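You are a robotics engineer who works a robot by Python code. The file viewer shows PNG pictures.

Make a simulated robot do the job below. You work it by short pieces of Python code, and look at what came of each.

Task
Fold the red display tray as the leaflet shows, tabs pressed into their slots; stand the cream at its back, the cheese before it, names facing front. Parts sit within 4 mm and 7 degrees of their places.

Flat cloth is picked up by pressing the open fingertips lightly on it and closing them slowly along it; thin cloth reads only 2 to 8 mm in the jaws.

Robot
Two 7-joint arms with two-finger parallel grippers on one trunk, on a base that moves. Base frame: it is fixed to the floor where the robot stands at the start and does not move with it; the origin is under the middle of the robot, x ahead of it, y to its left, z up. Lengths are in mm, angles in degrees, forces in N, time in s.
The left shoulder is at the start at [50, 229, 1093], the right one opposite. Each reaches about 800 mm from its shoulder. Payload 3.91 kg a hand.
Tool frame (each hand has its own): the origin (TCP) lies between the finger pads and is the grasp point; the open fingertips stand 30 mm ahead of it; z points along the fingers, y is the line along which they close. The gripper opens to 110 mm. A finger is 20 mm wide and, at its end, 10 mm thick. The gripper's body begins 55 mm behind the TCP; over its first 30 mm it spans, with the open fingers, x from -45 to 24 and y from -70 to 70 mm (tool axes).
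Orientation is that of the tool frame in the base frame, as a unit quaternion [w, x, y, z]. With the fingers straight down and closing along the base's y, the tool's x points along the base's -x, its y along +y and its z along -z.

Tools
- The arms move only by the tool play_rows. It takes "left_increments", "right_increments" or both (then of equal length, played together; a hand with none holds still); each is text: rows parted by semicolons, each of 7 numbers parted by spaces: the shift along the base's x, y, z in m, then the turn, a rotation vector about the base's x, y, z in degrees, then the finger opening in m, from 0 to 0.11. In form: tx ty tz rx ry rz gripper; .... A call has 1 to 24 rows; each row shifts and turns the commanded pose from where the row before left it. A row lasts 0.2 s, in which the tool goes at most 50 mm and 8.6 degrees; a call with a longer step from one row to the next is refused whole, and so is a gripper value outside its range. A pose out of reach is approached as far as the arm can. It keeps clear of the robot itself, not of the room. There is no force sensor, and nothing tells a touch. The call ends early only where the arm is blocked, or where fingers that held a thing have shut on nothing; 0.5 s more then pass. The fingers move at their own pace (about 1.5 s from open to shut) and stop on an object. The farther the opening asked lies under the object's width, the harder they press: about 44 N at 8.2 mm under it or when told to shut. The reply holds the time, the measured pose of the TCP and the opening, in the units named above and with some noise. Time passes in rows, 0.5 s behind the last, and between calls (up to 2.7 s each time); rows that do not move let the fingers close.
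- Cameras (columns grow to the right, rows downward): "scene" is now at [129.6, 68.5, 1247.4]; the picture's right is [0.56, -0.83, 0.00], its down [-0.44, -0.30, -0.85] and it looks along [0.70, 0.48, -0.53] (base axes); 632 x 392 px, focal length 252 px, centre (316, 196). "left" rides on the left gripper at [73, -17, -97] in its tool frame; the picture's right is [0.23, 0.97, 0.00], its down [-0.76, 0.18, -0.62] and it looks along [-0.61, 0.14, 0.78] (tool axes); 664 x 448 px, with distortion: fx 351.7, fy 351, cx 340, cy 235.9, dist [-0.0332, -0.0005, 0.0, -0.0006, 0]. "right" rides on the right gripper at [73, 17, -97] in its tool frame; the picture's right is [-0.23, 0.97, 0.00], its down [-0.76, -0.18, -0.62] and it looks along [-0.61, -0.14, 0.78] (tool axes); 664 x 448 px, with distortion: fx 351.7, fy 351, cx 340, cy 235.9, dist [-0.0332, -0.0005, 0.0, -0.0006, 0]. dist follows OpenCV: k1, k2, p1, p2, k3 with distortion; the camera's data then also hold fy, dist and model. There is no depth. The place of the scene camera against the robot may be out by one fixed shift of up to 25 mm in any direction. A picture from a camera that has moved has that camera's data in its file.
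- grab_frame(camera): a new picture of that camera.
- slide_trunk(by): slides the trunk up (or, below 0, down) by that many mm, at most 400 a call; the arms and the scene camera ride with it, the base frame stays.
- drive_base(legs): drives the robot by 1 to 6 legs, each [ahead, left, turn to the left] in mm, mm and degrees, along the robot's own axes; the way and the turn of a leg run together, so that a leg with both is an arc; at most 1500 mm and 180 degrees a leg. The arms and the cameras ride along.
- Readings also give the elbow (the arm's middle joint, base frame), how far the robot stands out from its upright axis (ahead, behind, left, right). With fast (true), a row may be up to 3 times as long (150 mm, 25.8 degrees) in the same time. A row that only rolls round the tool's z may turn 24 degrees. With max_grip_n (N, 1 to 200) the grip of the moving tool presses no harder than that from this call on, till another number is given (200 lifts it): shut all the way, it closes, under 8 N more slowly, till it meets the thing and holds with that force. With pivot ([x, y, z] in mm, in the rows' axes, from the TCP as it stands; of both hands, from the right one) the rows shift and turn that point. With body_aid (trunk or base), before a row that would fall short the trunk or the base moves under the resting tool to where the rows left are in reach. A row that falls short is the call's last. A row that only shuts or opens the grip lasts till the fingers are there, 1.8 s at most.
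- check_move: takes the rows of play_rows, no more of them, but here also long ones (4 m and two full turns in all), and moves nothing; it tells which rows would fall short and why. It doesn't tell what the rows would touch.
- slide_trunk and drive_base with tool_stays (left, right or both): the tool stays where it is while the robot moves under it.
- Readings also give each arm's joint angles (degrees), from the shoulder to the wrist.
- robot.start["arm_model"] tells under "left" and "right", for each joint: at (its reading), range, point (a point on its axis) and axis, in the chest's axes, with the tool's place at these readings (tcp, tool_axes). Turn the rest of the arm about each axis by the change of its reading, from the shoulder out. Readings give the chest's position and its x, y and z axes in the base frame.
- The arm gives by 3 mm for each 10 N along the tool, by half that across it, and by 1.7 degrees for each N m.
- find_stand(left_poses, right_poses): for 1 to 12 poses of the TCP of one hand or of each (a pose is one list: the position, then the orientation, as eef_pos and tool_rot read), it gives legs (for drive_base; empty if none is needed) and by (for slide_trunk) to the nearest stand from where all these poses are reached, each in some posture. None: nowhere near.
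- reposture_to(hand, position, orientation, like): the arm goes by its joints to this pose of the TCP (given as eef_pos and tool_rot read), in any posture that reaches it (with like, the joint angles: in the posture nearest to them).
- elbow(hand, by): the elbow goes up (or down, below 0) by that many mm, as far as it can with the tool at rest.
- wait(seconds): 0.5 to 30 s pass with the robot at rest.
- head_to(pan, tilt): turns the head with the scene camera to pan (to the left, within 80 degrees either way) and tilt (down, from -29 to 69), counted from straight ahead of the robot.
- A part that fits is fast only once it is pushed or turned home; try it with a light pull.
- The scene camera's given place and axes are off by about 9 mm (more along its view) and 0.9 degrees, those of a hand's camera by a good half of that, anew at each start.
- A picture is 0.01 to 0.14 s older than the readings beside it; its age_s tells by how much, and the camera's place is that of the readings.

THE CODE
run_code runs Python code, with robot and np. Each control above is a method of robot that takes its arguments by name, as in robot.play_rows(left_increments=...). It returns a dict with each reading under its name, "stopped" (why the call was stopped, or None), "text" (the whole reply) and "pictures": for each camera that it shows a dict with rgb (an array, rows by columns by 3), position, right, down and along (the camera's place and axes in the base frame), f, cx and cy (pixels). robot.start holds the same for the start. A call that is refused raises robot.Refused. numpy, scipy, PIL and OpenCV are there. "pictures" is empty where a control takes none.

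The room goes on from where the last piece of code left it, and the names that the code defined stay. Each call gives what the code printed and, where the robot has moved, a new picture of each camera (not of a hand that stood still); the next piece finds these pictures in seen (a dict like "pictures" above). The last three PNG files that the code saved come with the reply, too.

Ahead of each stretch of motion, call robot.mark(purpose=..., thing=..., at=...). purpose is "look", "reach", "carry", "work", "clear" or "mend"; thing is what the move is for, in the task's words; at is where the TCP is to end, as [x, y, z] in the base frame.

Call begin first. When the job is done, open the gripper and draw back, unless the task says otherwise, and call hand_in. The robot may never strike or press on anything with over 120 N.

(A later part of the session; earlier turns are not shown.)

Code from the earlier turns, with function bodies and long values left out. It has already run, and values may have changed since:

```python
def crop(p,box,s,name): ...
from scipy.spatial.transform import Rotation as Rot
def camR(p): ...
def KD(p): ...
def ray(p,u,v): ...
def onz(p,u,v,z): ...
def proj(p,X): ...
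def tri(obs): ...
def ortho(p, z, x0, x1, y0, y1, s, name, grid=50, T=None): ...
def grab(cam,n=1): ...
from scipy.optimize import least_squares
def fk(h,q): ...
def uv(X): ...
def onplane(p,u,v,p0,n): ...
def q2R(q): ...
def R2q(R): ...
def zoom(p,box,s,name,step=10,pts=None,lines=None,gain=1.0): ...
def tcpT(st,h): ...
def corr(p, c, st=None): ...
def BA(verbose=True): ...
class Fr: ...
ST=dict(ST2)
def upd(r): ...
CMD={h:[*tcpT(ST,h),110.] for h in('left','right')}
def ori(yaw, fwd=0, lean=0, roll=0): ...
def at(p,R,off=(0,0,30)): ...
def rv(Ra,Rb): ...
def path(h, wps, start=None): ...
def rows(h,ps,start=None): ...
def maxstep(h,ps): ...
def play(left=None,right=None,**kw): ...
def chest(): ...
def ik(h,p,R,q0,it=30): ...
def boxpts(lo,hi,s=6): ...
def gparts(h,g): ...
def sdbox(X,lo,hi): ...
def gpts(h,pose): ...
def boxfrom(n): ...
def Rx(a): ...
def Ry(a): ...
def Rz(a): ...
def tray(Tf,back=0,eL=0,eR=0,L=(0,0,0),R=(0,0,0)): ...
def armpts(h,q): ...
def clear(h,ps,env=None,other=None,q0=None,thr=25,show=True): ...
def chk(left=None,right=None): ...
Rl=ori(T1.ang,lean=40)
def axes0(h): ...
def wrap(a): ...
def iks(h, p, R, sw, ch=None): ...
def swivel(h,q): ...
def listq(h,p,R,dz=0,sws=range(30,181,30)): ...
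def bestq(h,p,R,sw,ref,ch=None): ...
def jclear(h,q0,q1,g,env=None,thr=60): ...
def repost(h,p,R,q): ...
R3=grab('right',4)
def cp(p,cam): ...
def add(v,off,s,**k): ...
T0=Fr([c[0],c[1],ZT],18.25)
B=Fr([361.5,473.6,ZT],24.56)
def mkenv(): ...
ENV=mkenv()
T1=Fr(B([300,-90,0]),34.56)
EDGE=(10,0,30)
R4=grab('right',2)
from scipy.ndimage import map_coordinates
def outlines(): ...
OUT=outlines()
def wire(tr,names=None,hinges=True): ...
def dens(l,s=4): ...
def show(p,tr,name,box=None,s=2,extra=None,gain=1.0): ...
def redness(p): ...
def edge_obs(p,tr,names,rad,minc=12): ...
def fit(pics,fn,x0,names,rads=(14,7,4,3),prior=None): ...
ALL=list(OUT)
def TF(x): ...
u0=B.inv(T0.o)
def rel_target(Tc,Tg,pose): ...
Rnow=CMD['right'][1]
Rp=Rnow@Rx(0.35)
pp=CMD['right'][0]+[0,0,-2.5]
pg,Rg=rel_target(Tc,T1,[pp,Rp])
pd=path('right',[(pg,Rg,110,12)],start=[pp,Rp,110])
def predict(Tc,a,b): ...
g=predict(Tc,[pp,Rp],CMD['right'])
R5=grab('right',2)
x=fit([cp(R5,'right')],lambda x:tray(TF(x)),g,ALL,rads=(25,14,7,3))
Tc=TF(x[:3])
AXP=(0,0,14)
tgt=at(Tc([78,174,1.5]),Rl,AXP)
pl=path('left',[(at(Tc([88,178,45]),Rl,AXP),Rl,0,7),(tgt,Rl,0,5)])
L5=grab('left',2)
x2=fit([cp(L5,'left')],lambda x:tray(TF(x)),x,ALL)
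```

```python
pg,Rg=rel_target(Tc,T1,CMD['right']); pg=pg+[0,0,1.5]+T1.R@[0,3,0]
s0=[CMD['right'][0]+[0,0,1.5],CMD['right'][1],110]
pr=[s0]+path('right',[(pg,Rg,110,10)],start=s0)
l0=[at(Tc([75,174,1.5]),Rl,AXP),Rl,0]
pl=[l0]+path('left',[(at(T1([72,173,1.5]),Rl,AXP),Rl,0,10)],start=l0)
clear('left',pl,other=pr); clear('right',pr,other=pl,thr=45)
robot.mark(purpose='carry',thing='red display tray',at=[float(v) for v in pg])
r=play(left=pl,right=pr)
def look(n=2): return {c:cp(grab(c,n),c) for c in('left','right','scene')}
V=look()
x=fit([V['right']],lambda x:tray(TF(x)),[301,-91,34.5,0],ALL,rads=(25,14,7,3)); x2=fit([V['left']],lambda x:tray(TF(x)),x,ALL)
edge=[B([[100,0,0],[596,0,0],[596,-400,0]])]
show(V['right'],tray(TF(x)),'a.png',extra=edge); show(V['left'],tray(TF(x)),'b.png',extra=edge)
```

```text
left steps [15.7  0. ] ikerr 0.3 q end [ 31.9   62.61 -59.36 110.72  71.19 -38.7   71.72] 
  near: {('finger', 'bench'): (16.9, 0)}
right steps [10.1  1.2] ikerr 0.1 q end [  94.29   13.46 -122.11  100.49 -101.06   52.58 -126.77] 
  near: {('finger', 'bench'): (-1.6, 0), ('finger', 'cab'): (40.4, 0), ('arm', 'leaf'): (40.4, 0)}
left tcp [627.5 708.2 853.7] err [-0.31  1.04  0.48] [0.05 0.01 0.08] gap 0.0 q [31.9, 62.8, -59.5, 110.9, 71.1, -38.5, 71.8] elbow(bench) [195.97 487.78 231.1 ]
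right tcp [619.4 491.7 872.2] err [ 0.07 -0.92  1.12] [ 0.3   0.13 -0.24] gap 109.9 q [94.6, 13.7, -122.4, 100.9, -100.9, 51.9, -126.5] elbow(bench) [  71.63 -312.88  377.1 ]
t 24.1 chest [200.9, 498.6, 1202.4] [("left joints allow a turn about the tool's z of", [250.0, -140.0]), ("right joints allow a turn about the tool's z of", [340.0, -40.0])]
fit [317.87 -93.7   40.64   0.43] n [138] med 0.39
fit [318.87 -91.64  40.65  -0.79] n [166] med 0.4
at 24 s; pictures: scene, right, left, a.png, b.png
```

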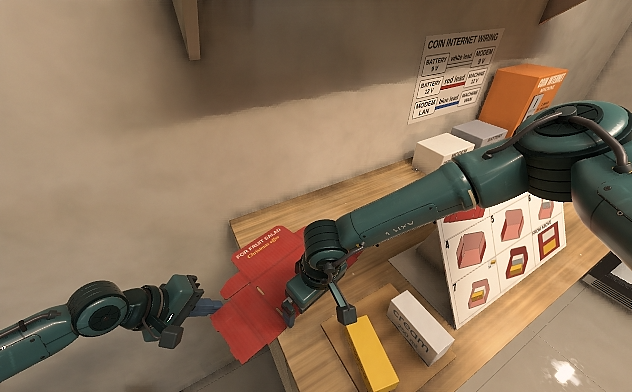

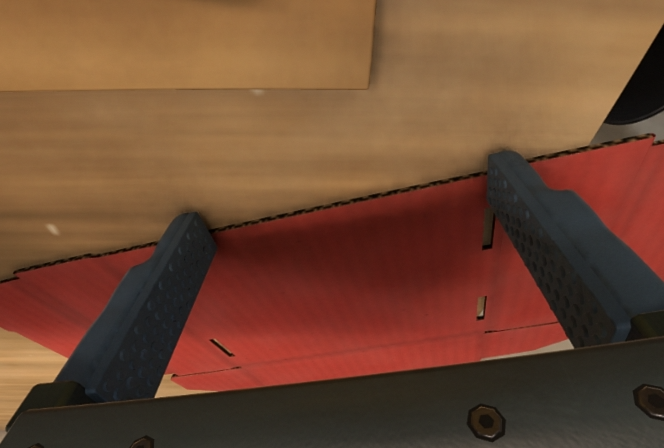

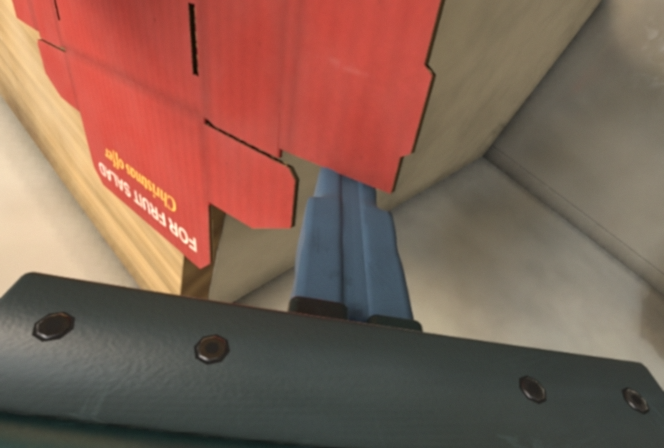

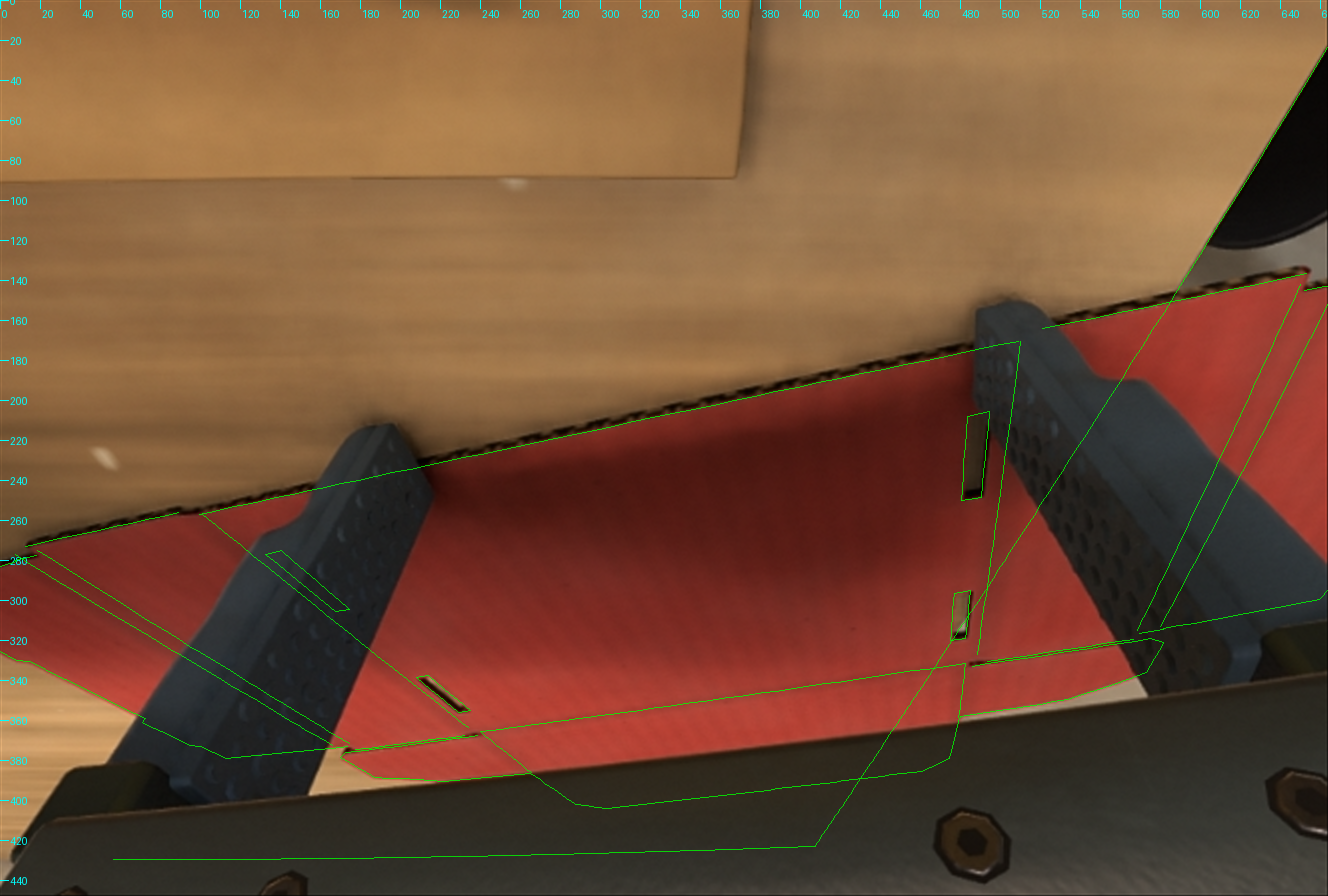

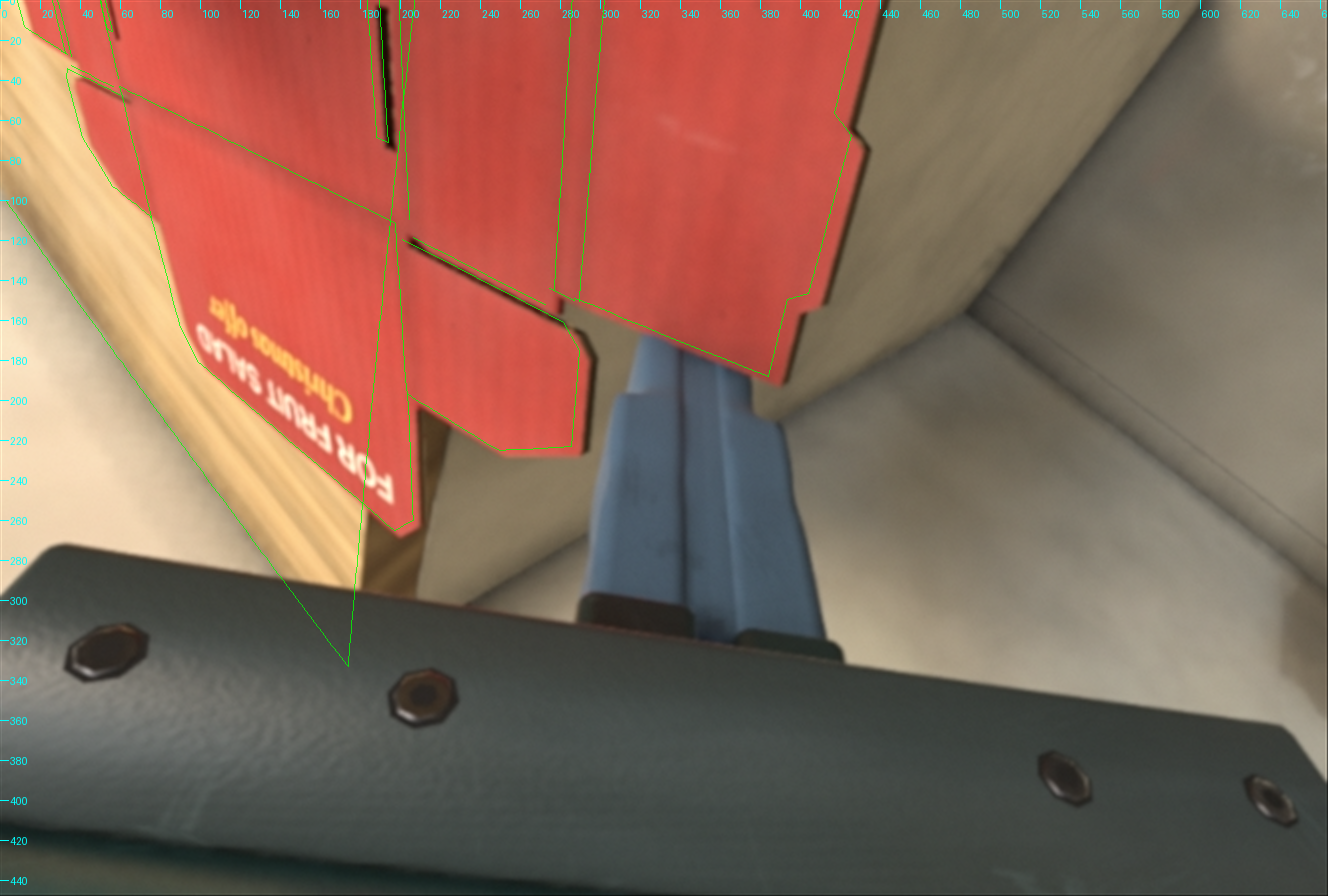

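```python
Tc=TF([318.2,-93,40.65])
Rh=ori(Tc.ang,fwd=10); Rl=ori(Tc.ang,lean=40)
pr=path('right',[(CMD['right'][0]+[3,2,10],CMD['right'][1],110,2),(at(Tc([-45,-8,9]),Rh,EDGE),Rh,110,4),(at(Tc([-45,-8,2.8-4.5]),Rh,EDGE),Rh,110,4)])
CB=(10,-10,10)
def backpt(th,r=72,b=83.8,off=-1.5): return Tc(np.array([67,b,1.5])+Ry(-th)@[r,0,off])
pl=path('left',[(at(Tc([120,162,-2]),Rl,CB),Rl,0,4),(at(Tc([139,115,-7]),Rl,CB),Rl,0,3),(at(Tc([139,84,-5]),Rl,CB),Rl,0,3)])
E={**ENV,**tray(Tc)}
clear('left',pl,env=E,other=pr,thr=15); clear('right',pr,other=pl,thr=45); chk(pl,pr)
robot.mark(purpose='reach',thing='back of the red display tray',at=[float(v) for v in pl[-1][0]])
r=play(left=pl,right=pr)
V=look()
x=fit([V['right']],lambda x:tray(TF(x)),[318.2,-93,40.65,0],ALL); x2=fit([V['left']],lambda x:tray(TF(x)),x,ALL)
```

```text
left steps [19.3  1.5] ikerr 0.3 q end [ 41.87  45.5  -59.91  87.22  72.41 -43.15  68.43] 
  near: {('finger', 'earL'): (13.2, 0), ('finger', 'back'): (-0.9, 9), ('finger', 'bench'): (13.9, 9)}
right steps [14.4  0.4] ikerr 0.1 q end [  93.05   13.21 -121.04   90.88  -94.53   51.79 -139.72] 
  near: {('finger', 'bench'): (-1.7, 9), ('finger', 'cab'): (40.3, 9), ('cam', 'ch'): (44.7, 9)}
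every row is in reach
every row is in reach
left tcp [737.6 692.9 838. ] err [-1.11  0.14  0.77] [-0.1   0.15 -0.1 ] gap 0.0 q [42.3, 45.7, -60.5, 87.2, 72.8, -43.0, 68.6] elbow(bench) [237.93 403.95 199.3 ]
right tcp [662.9 488.4 874.3] err [-1.26 -0.51  3.72] [ 0.17 -0.22  0.  ] gap 109.7 q [93.9, 13.3, -121.6, 91.4, -94.0, 51.2, -139.5] elbow(bench) [  74.28 -311.89  373.3 ]
t 26.5 chest [200.7, 498.8, 1202.6] [("left joints allow a turn about the tool's z of", [240.0, -110.0]), ("right joints allow a turn about the tool's z of", [320.0, -30.0])]
fit [318.96 -91.89  40.85   0.65] n [154] med 0.28
fit [316.52 -91.21  40.76   0.7 ] n [78] med 0.35
at 27 s; pictures: scene, right, left
```

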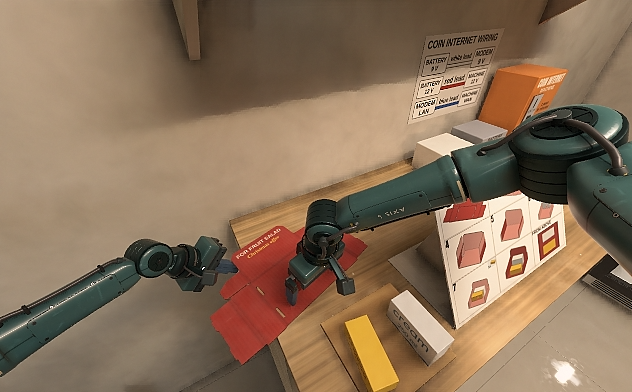

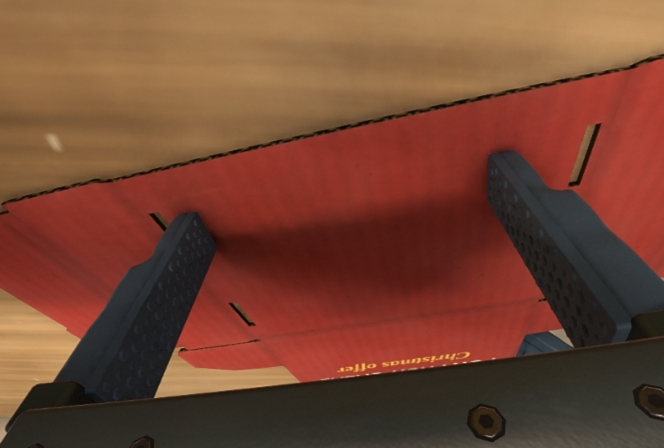

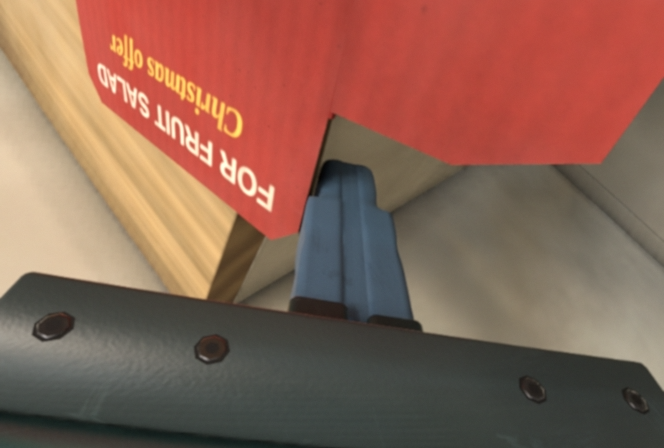

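```python
Tc=TF([318.2,-92,40.75]); Rl=ori(Tc.ang,lean=40)
def backpose(th): 
    k=min(th/50,1); return [at(backpt(th,72+8*k,83.8-3*k),Rl,CB),Rl,0]
pl=[backpose(t) for t in(1,7,14,22,30,38,46,52)]
robot.mark(purpose='work',thing='back of the red display tray',at=[float(v) for v in backpose(104)[0]])
r=play(left=pl)
V=look()
fnb=lambda x:tray(TF(x),back=x[4])
x=fit([V['right']],fnb,[318.2,-92,40.75,0,54],ALL); show(V['left'],fnb(x),'a.png')
```

```text
left tcp [724.  682.3 906.3] err [0.25 5.05 0.45] [ 0.34 -0.09  0.43] gap 0.0 q [45.9, 49.6, -58.2, 99.1, 69.2, -50.6, 79.7] elbow(bench) [240.32 418.8  221.6 ]
right tcp [663.4 487.5 876.1] err [-0.76 -1.41  5.52] [ 0.1   0.01 -0.24] gap 109.7 q [94.3, 13.5, -121.4, 91.6, -93.6, 51.6, -139.6] elbow(bench) [  73.23 -313.72  373.  ]
t 28.5 chest [199.6, 499.2, 1201.5] [("left joints allow a turn about the tool's z of", [260.0, -130.0])]
fit [315.76 -93.58  40.67   3.28  69.73] n [65] med 0.63
at 28 s; pictures: scene, right, left, a.png
```

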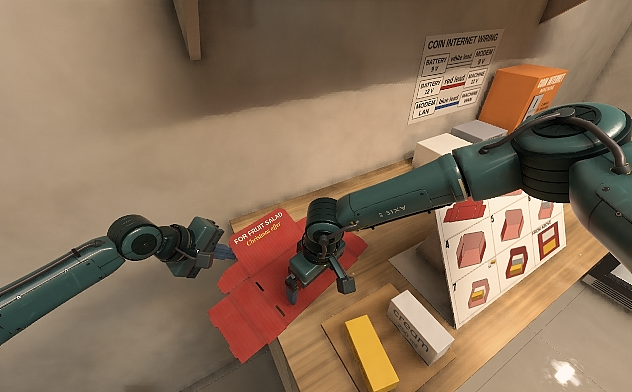

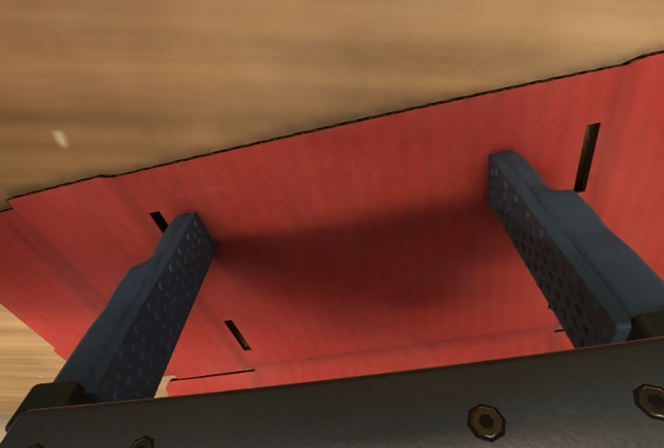

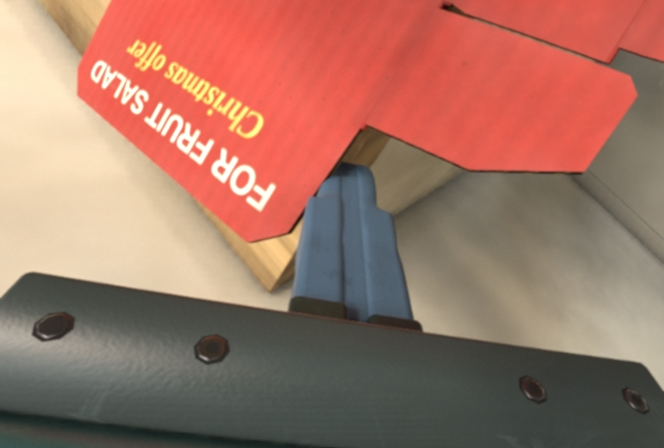

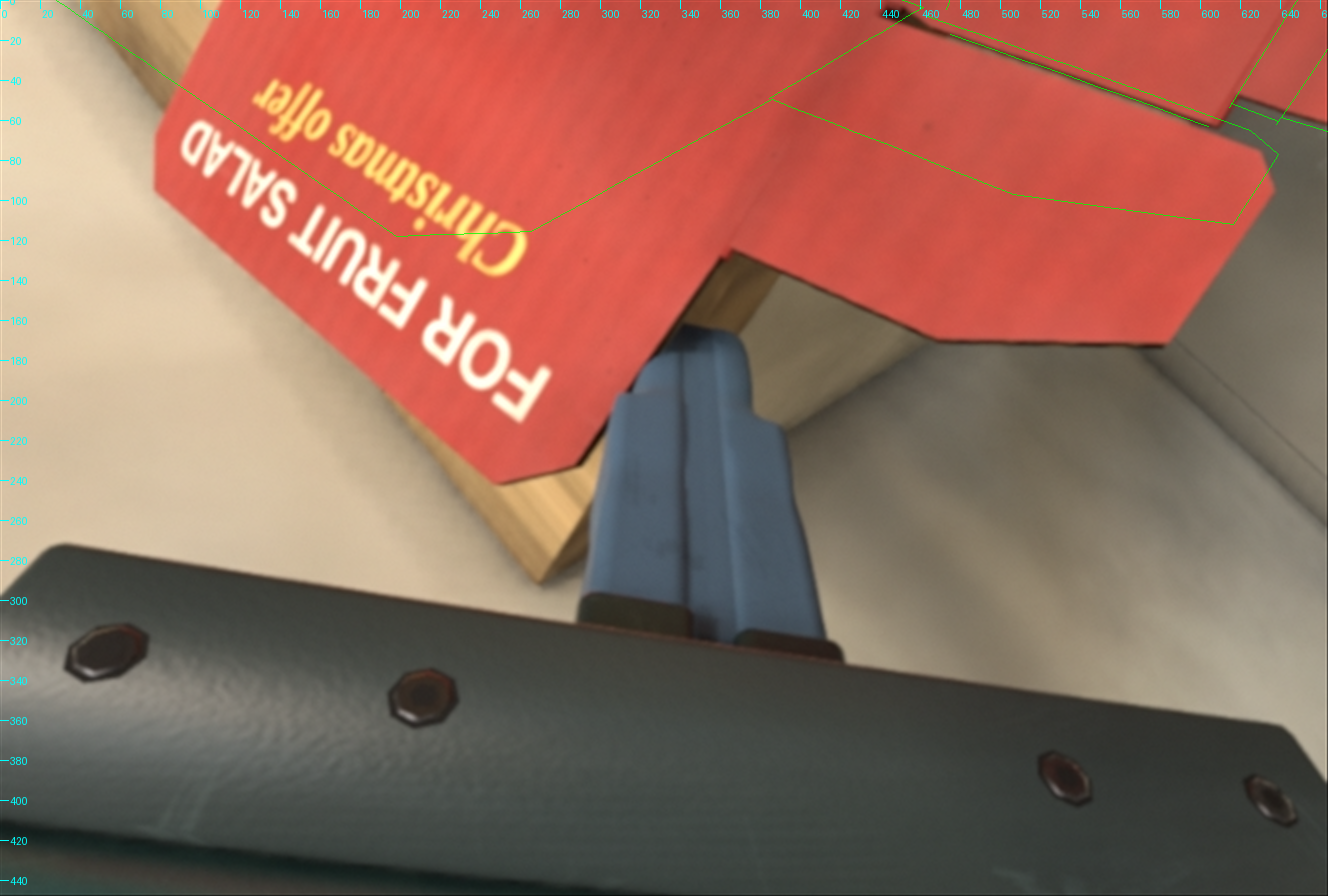

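```python
def TF6(x):
    # u,v,yaw,z,pitch(back up, about the front edge),roll(left up)
    F=TF(x[:4]); Rr=F.R@Ry(-x[4])@Rx(x[5]); F.o=F([-66.5,0,0])+Rr@[66.5,0,0]; F.R=Rr; return F
fnb=lambda x:tray(TF6(x),back=x[6])
pts=[('left','back',(46,85.4),(365,125)),('left','back',(91.5,83.3),(289,232)),('left','back',(103,71.7),(249,241)),('left','back',(103,-71.7),(77,94)),('left','back',(91.5,-83.3),(78,67)),('left','earL',(30,62),(582,172)),('left','earL',(44,38),(468,169)),('left','sideL',(68.3,48),(608,62)),
('right','base',(-49.2,84.1),(599,123)),('right','base',(-21,79.6),(574,192)),('right','base',(-49.2,-84.1),(149,213)),('right','base',(21,-84.1),(224,320)),('right','base',(49.2,-79.6),(251,349)),('right','sideR',(-68.3,-48),(7,199))]
def fitpts(V,pts,fn,x0,prior=30):
    def res(x):
        tr=fn(x); return np.r_[np.concatenate([proj(V[c],tr[n][0]+tr[n][1]@[*l,1.3])[0]-o for c,n,l,o in pts]),(x-x0)/prior]
    s=least_squares(res,np.array(x0,float),loss='soft_l1',f_scale=2); print(s.x,np.round(s.fun[:2*len(pts)],1)); return s.x
x=fitpts(V,pts,fnb,[318,-92,40.7,0,5,0,35])
x=fit([V['right'],V['left']],fnb,x,ALL,rads=(7,4,3))
show(V['left'],fnb(x),'a.png');show(V['right'],fnb(x),'b.png');show(V['scene'],fnb(x),'c.png',box=(160,180,400,380),s=5)
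tr=fnb(x); t,Rm=tcpT(ST,'left')
for c in([10,-10,10],[10,-14,5],[10,-10,30],[10,10,30],[-10,-14,5]): print(c,(t+Rm@c-tr['back'][0])@tr['back'][1])
```

```text
[318.08 -92.82  41.06  -0.33   9.31   0.07  25.16] [-0.7 -3.2 -1.1  0.4  0.4  0.6 -0.1  1.4 -0.5  2.1 -1.5 -3.8  1.7  1.2
 -5.6  0.5  3.2 -4.9  0.1 -1.  -0.1 -0.5  0.6 -0.4  2.5 -0.4  0.   0.7]
fit [318.28 -93.25  40.74  -0.29   9.57  -0.13  23.96] n [108, 89] med 0.59
[10, -10, 10] [69.51 85.55  2.86]
[10, -14, 5] [73.02 85.67  8.22]
[10, -10, 30] [ 61.16  72.79 -10.07]
[10, 10, 30] [ 54.06  88.18 -20.68]
[-10, -14, 5] [89.75 85.83 -2.74]
at 28 s; pictures: a.png, b.png, c.png
```

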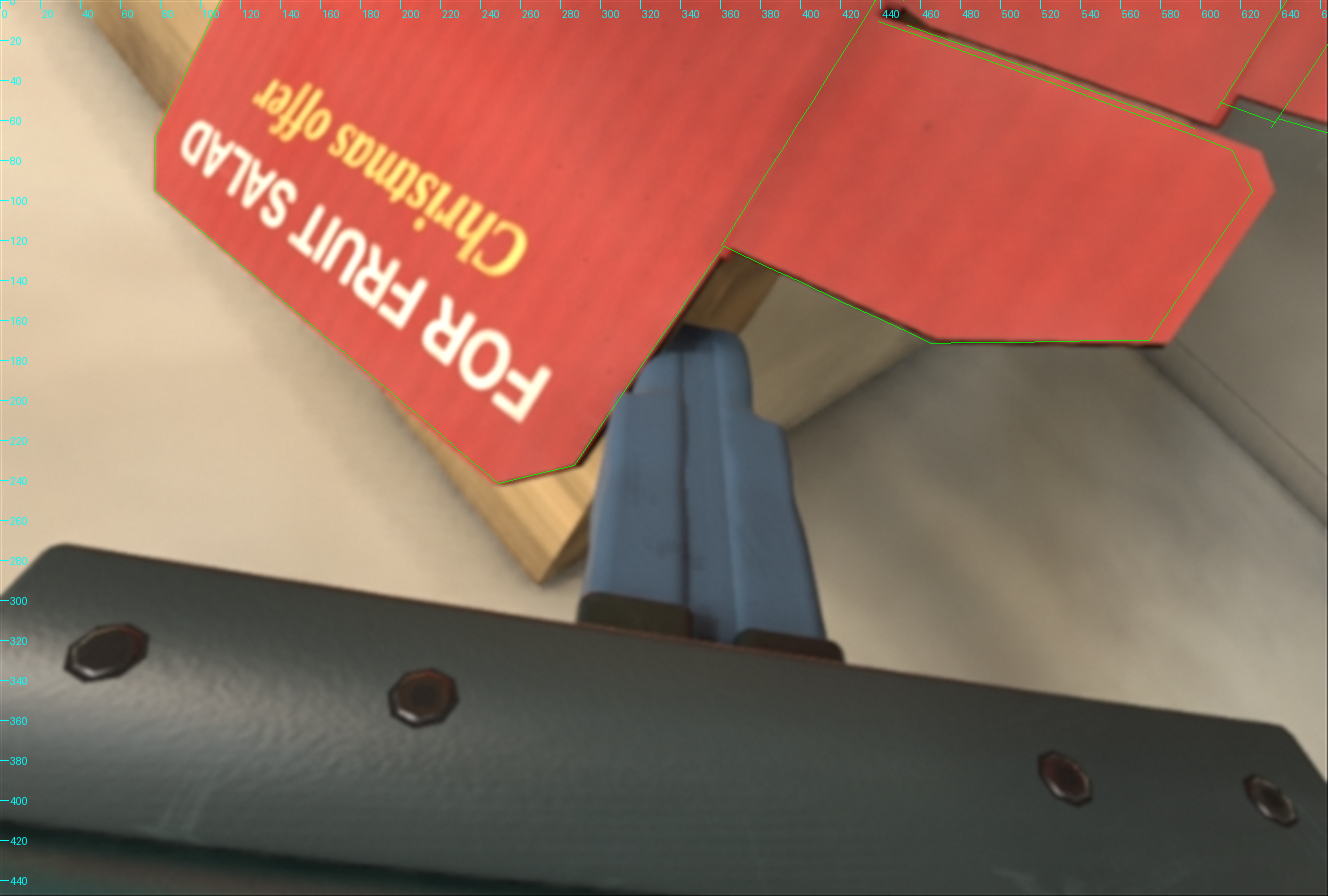

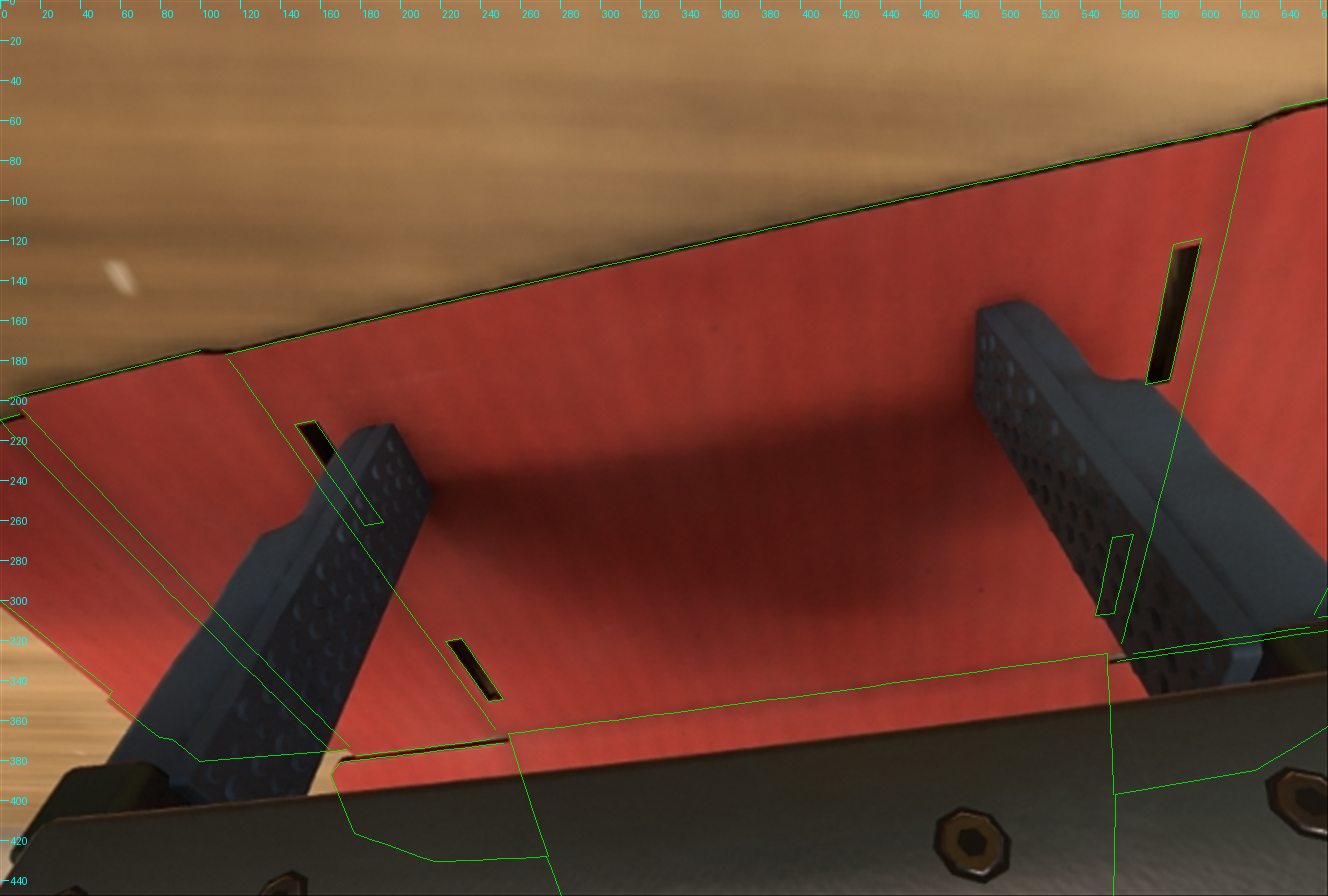

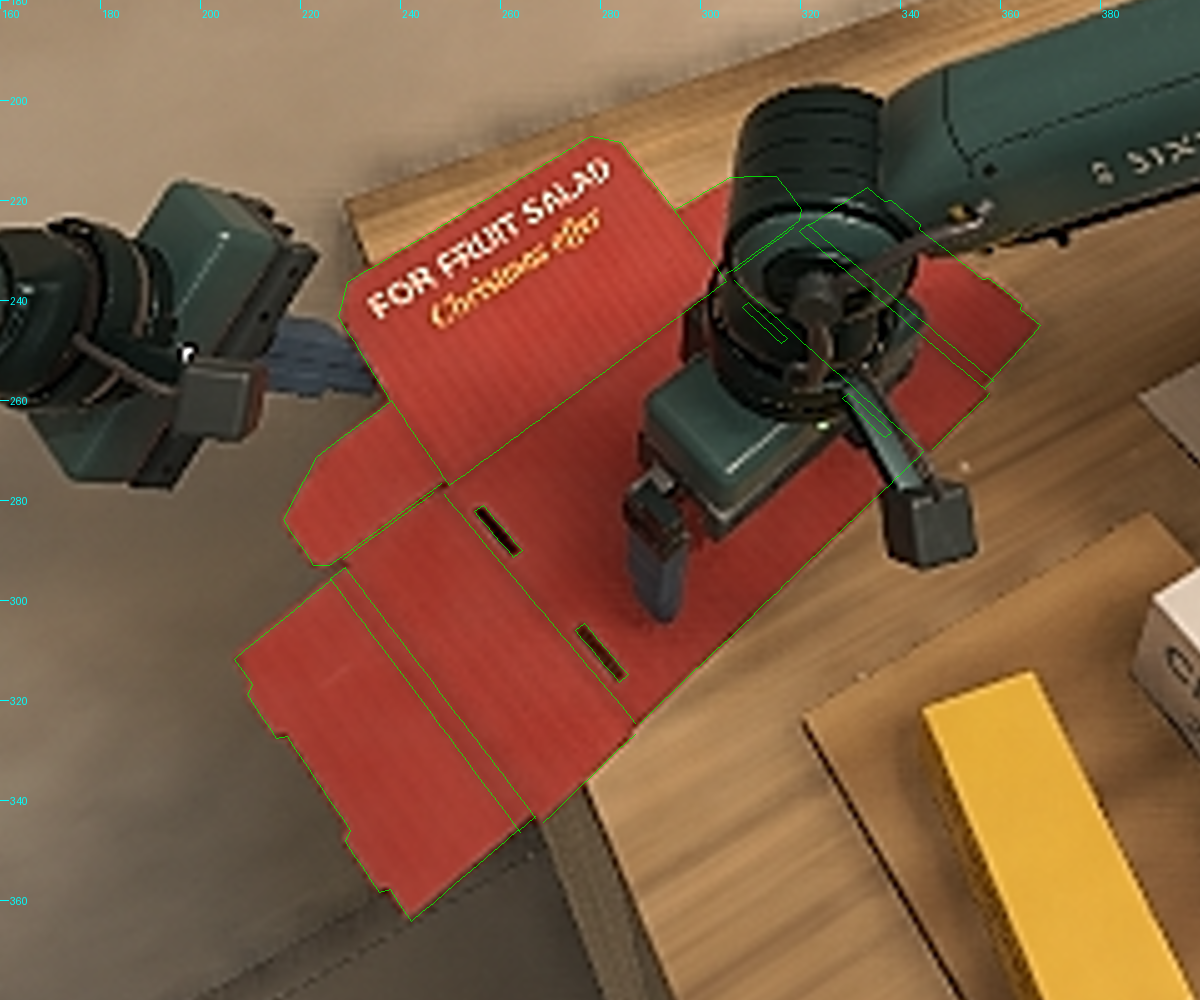

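```python
CB2=(8,-8,16); print('now',Tc.inv(t+Rm@CB2),Tc.inv(CMD['left'][0]+CMD['left'][1]@CB2))
Tc=TF([318.2,-92.8,40.75])
def backpose(th,r=67): return [at(backpt(th,r,np.interp(th,[60,90],[82,77])),Rl,CB2),Rl,0]
pl=path('left',[(backpose(58)[0],Rl,0,4)])+[backpose(t) for t in(65,72,79,86,90)]
r=play(left=pl)
V=look()
x=fit([V['right'],V['left'],V['scene']],fnb,[318.2,-92.8,40.75,0,0,0,89],ALL,rads=(25,14,7,4,3))
show(V['left'],fnb(x),'a.png');show(V['scene'],fnb(x),'c.png',box=(160,180,400,380),s=5)
```

```text
now [123.08  82.1   58.09] [119.43  78.48  57.74]
left tcp [686.8 643.7 919.4] err [0.34 1.54 2.79] [ 0.1  -0.07  0.02] gap 0.0 q [45.0, 50.0, -59.9, 109.6, 60.7, -52.7, 92.0] elbow(bench) [238.82 425.64 220.2 ]
right tcp [663.7 487.3 874.5] err [-0.46 -1.61  3.92] [ 0.1   0.01 -0.24] gap 109.7 q [94.0, 13.3, -121.6, 91.4, -93.9, 51.4, -139.4] elbow(bench) [  75.24 -313.65  370.5 ]
t 30.6 chest [199.8, 497.3, 1202.3] [("left joints allow a turn about the tool's z of", [330.0, -120.0])]
fit [317.98 -92.57  40.67   1.01   1.54   0.31  88.81] n [78, 135, 251] med 0.3
at 31 s; pictures: scene, left, a.png, c.png
```

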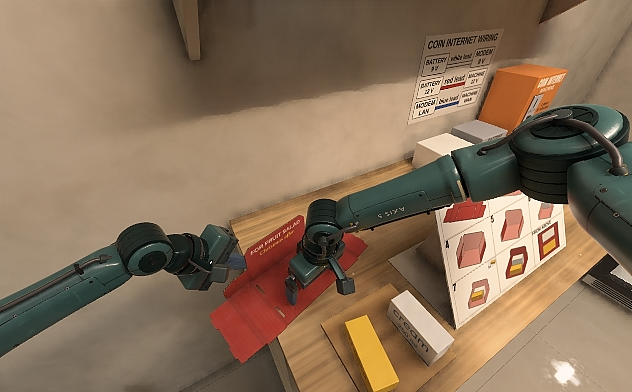

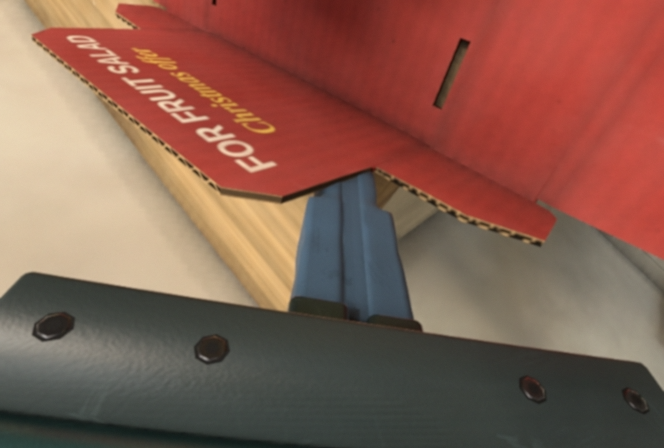

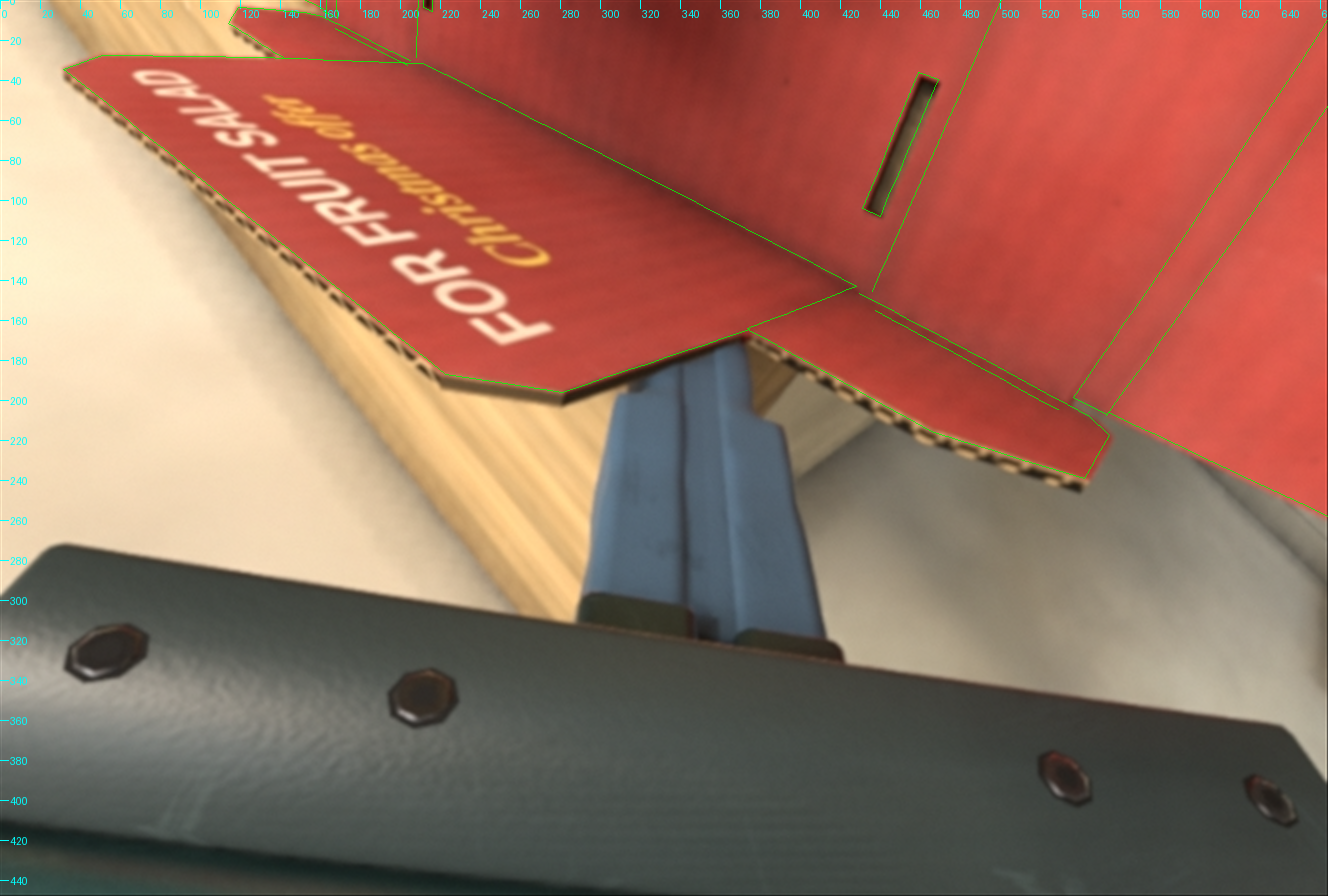

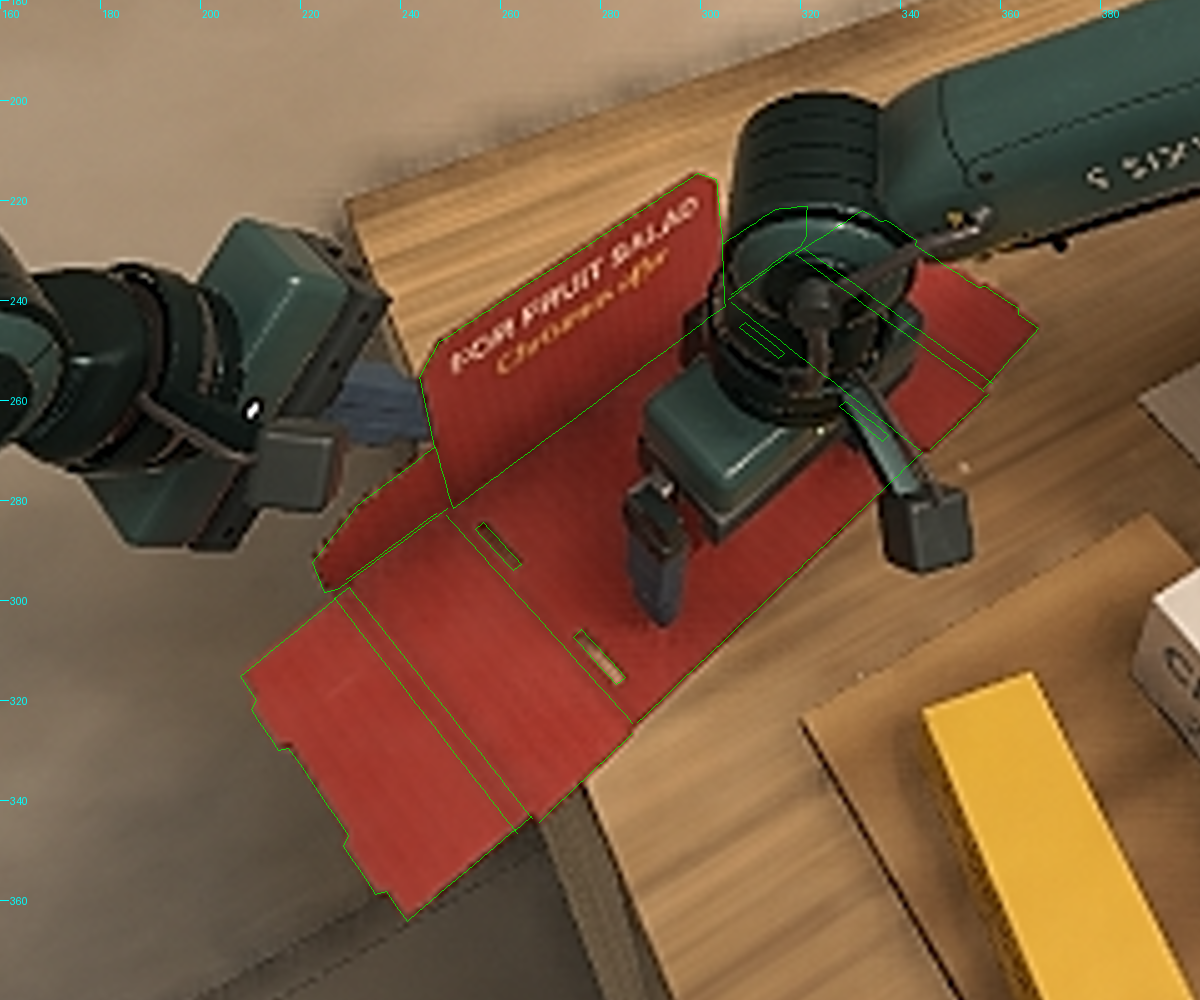

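```python
def about(pose,o,axis,deg,shift=(0,0,0)):
    Rr=Rot.from_rotvec(np.radians(deg)*np.array(axis)).as_matrix(); return [Rr@(pose[0]+shift-o)+o,Rr@pose[1],pose[2]]
hinge=Tc([67,0,1.5]); hax=-Tc.R[:,1]; p90=list(CMD['left'])
pl=[about(p90,hinge,hax,d,(0,0,-1.5)) for d in(4,10,16,21,24,24,18,10,2,-6,-12)]
clear('left',pl,thr=40)
r=play(left=pl)
V=look()
x=fit([V['right'],V['left'],V['scene']],fnb,[318.2,-92.8,40.75,0,0,0,85],ALL,rads=(25,14,7,4,3))
show(V['left'],fnb(x),'a.png');show(V['scene'],fnb(x),'c.png',box=(160,180,400,380),s=5)
```

```text
left steps [10.2  8. ] ikerr 0.0 q end [ 47.05  49.71 -59.96 100.1   80.7  -51.46  81.58] 
  near: {('body', 'other_body'): (21.5, 4)}
left tcp [696.8 650.1 912.5] err [-0.94 -1.78  0.95] [-0.11 -0.34  0.14] gap 0.0 q [45.9, 49.4, -58.6, 100.9, 79.5, -51.8, 82.2] elbow(bench) [242.39 419.73 218.9 ]
right tcp [664.2 488.5 873.6] err [ 0.04 -0.41  3.02] [ 0.09 -0.    0.01] gap 109.7 q [93.9, 13.3, -121.6, 91.4, -93.9, 51.3, -139.6] elbow(bench) [  75.32 -315.88  372.8 ]
t 33.5 chest [199.8, 497.1, 1202.0] [("left joints allow a turn about the tool's z of", [250.0, -90.0])]
fit [318.94 -90.86  39.85  -1.23  -0.57  -1.78  86.51] n [99, 59, 237] med 0.58
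at 33 s; pictures: scene, left, a.png, c.png
```

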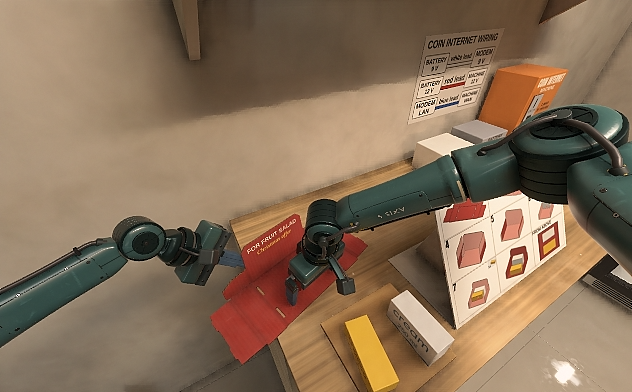

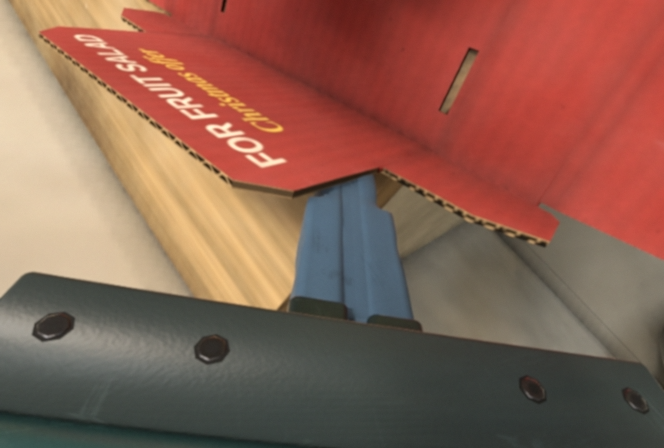

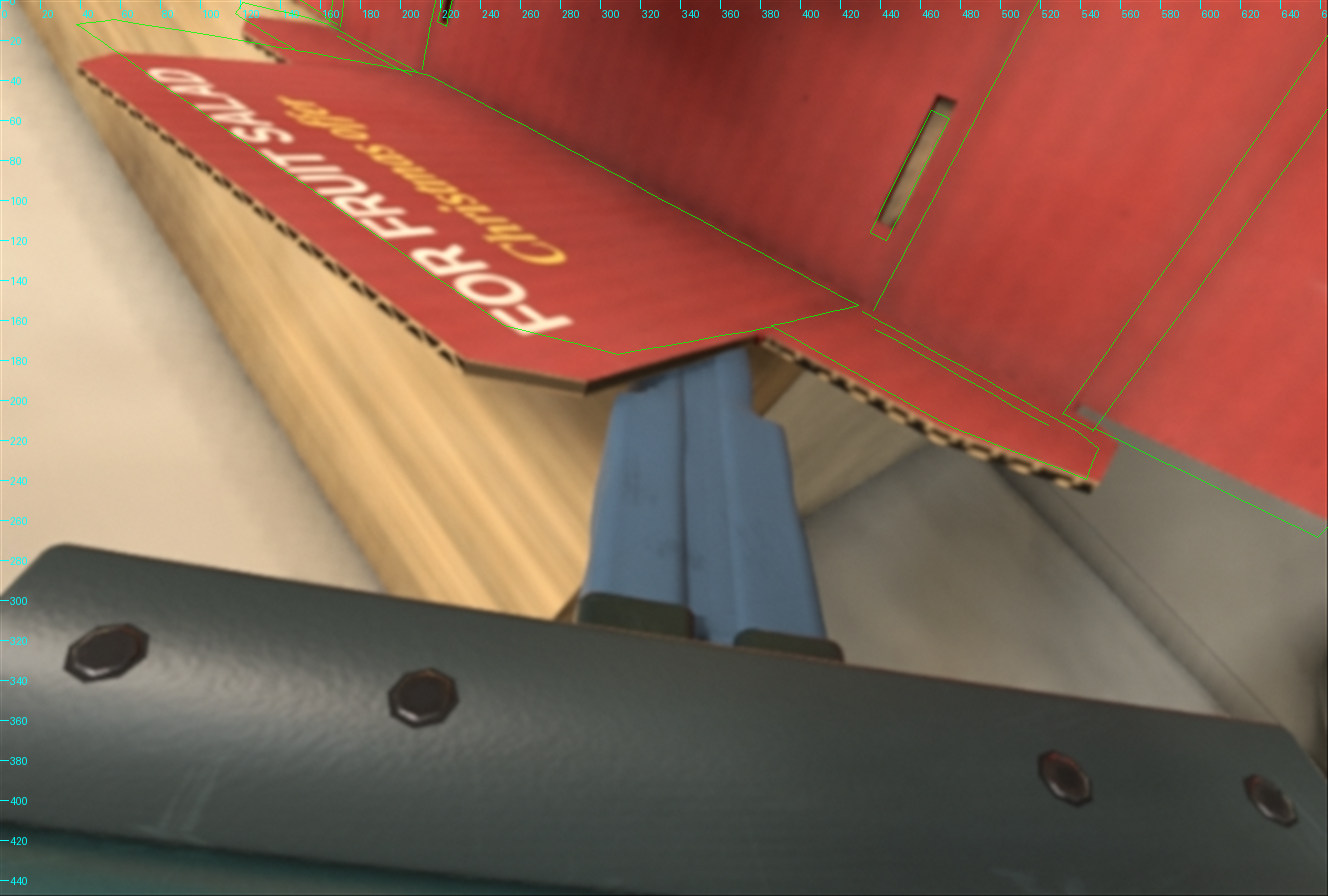

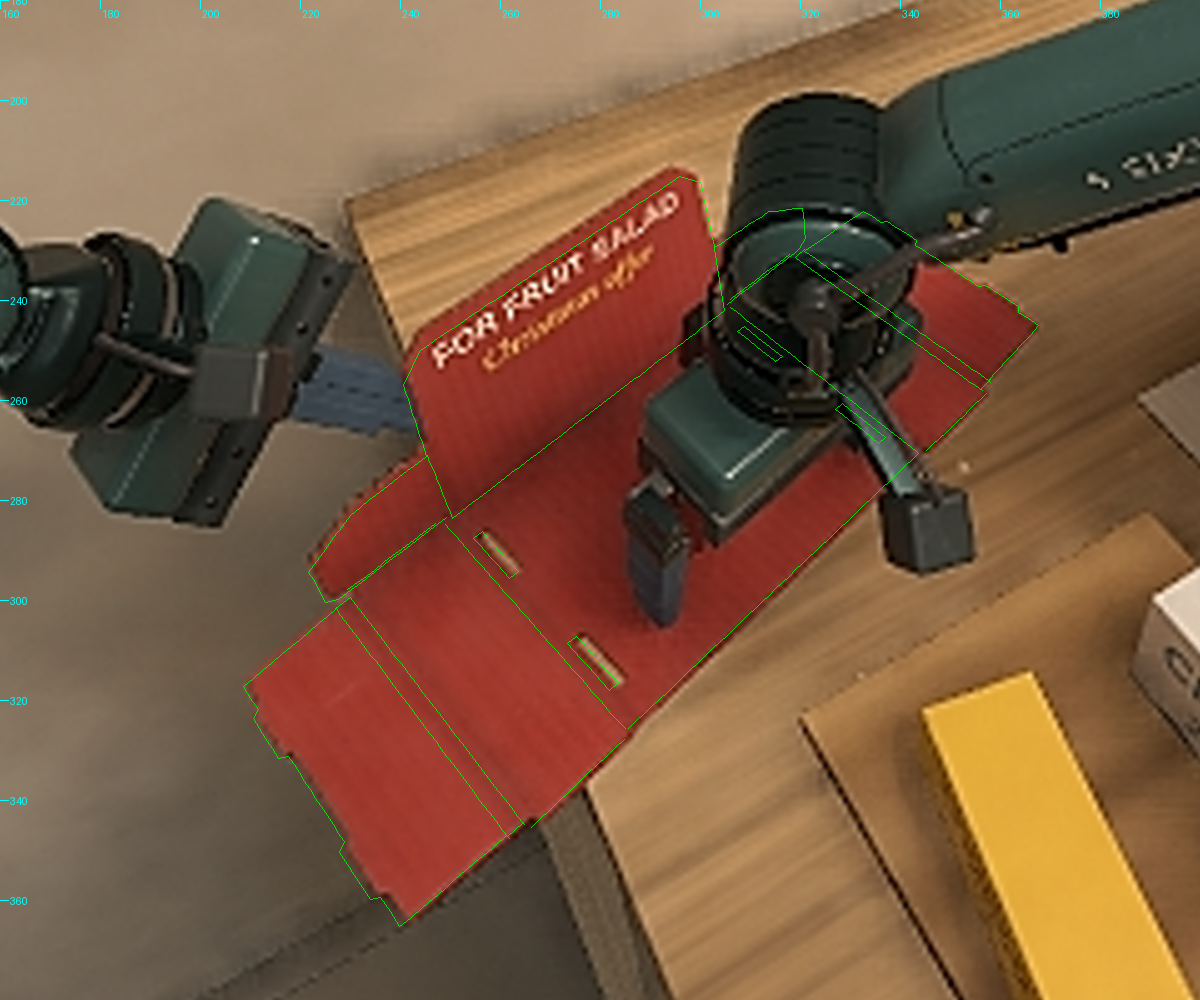

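```python
x=fit([V['right'],V['left'],V['scene']],fnb,[318.2,-92.8,40.75,0,0,0,80],ALL,rads=(9,7,4,3))
x=fit([V['left']],fnb,x,ALL,rads=(7,4,3))
show(V['left'],fnb(x),'a.png')
tr=fnb(x); t,Rm=tcpT(ST,'left')
for c in([10,-10,10],[10,-14,5],[10,-10,30],[10,10,30]): print(c,(t+Rm@c-tr['back'][0])@tr['back'][1])
zoom(V['scene'],(200,230,280,300),14,'b.png')
```

```text
fit [318.09 -93.84  40.87   1.43  -1.11  -0.05  81.81] n [104, 114, 258] med 0.29
fit [321.36 -89.22  41.    38.38 -16.7    0.1   97.4 ] n [126] med 0.22
[10, -10, 10] [72.17 75.8  -2.33]
[10, -14, 5] [78.57 76.   -2.61]
[10, -10, 30] [56.95 62.85 -1.63]
[10, 10, 30] [44.01 78.09 -1.1 ]
at 33 s; pictures: a.png, b.png
```

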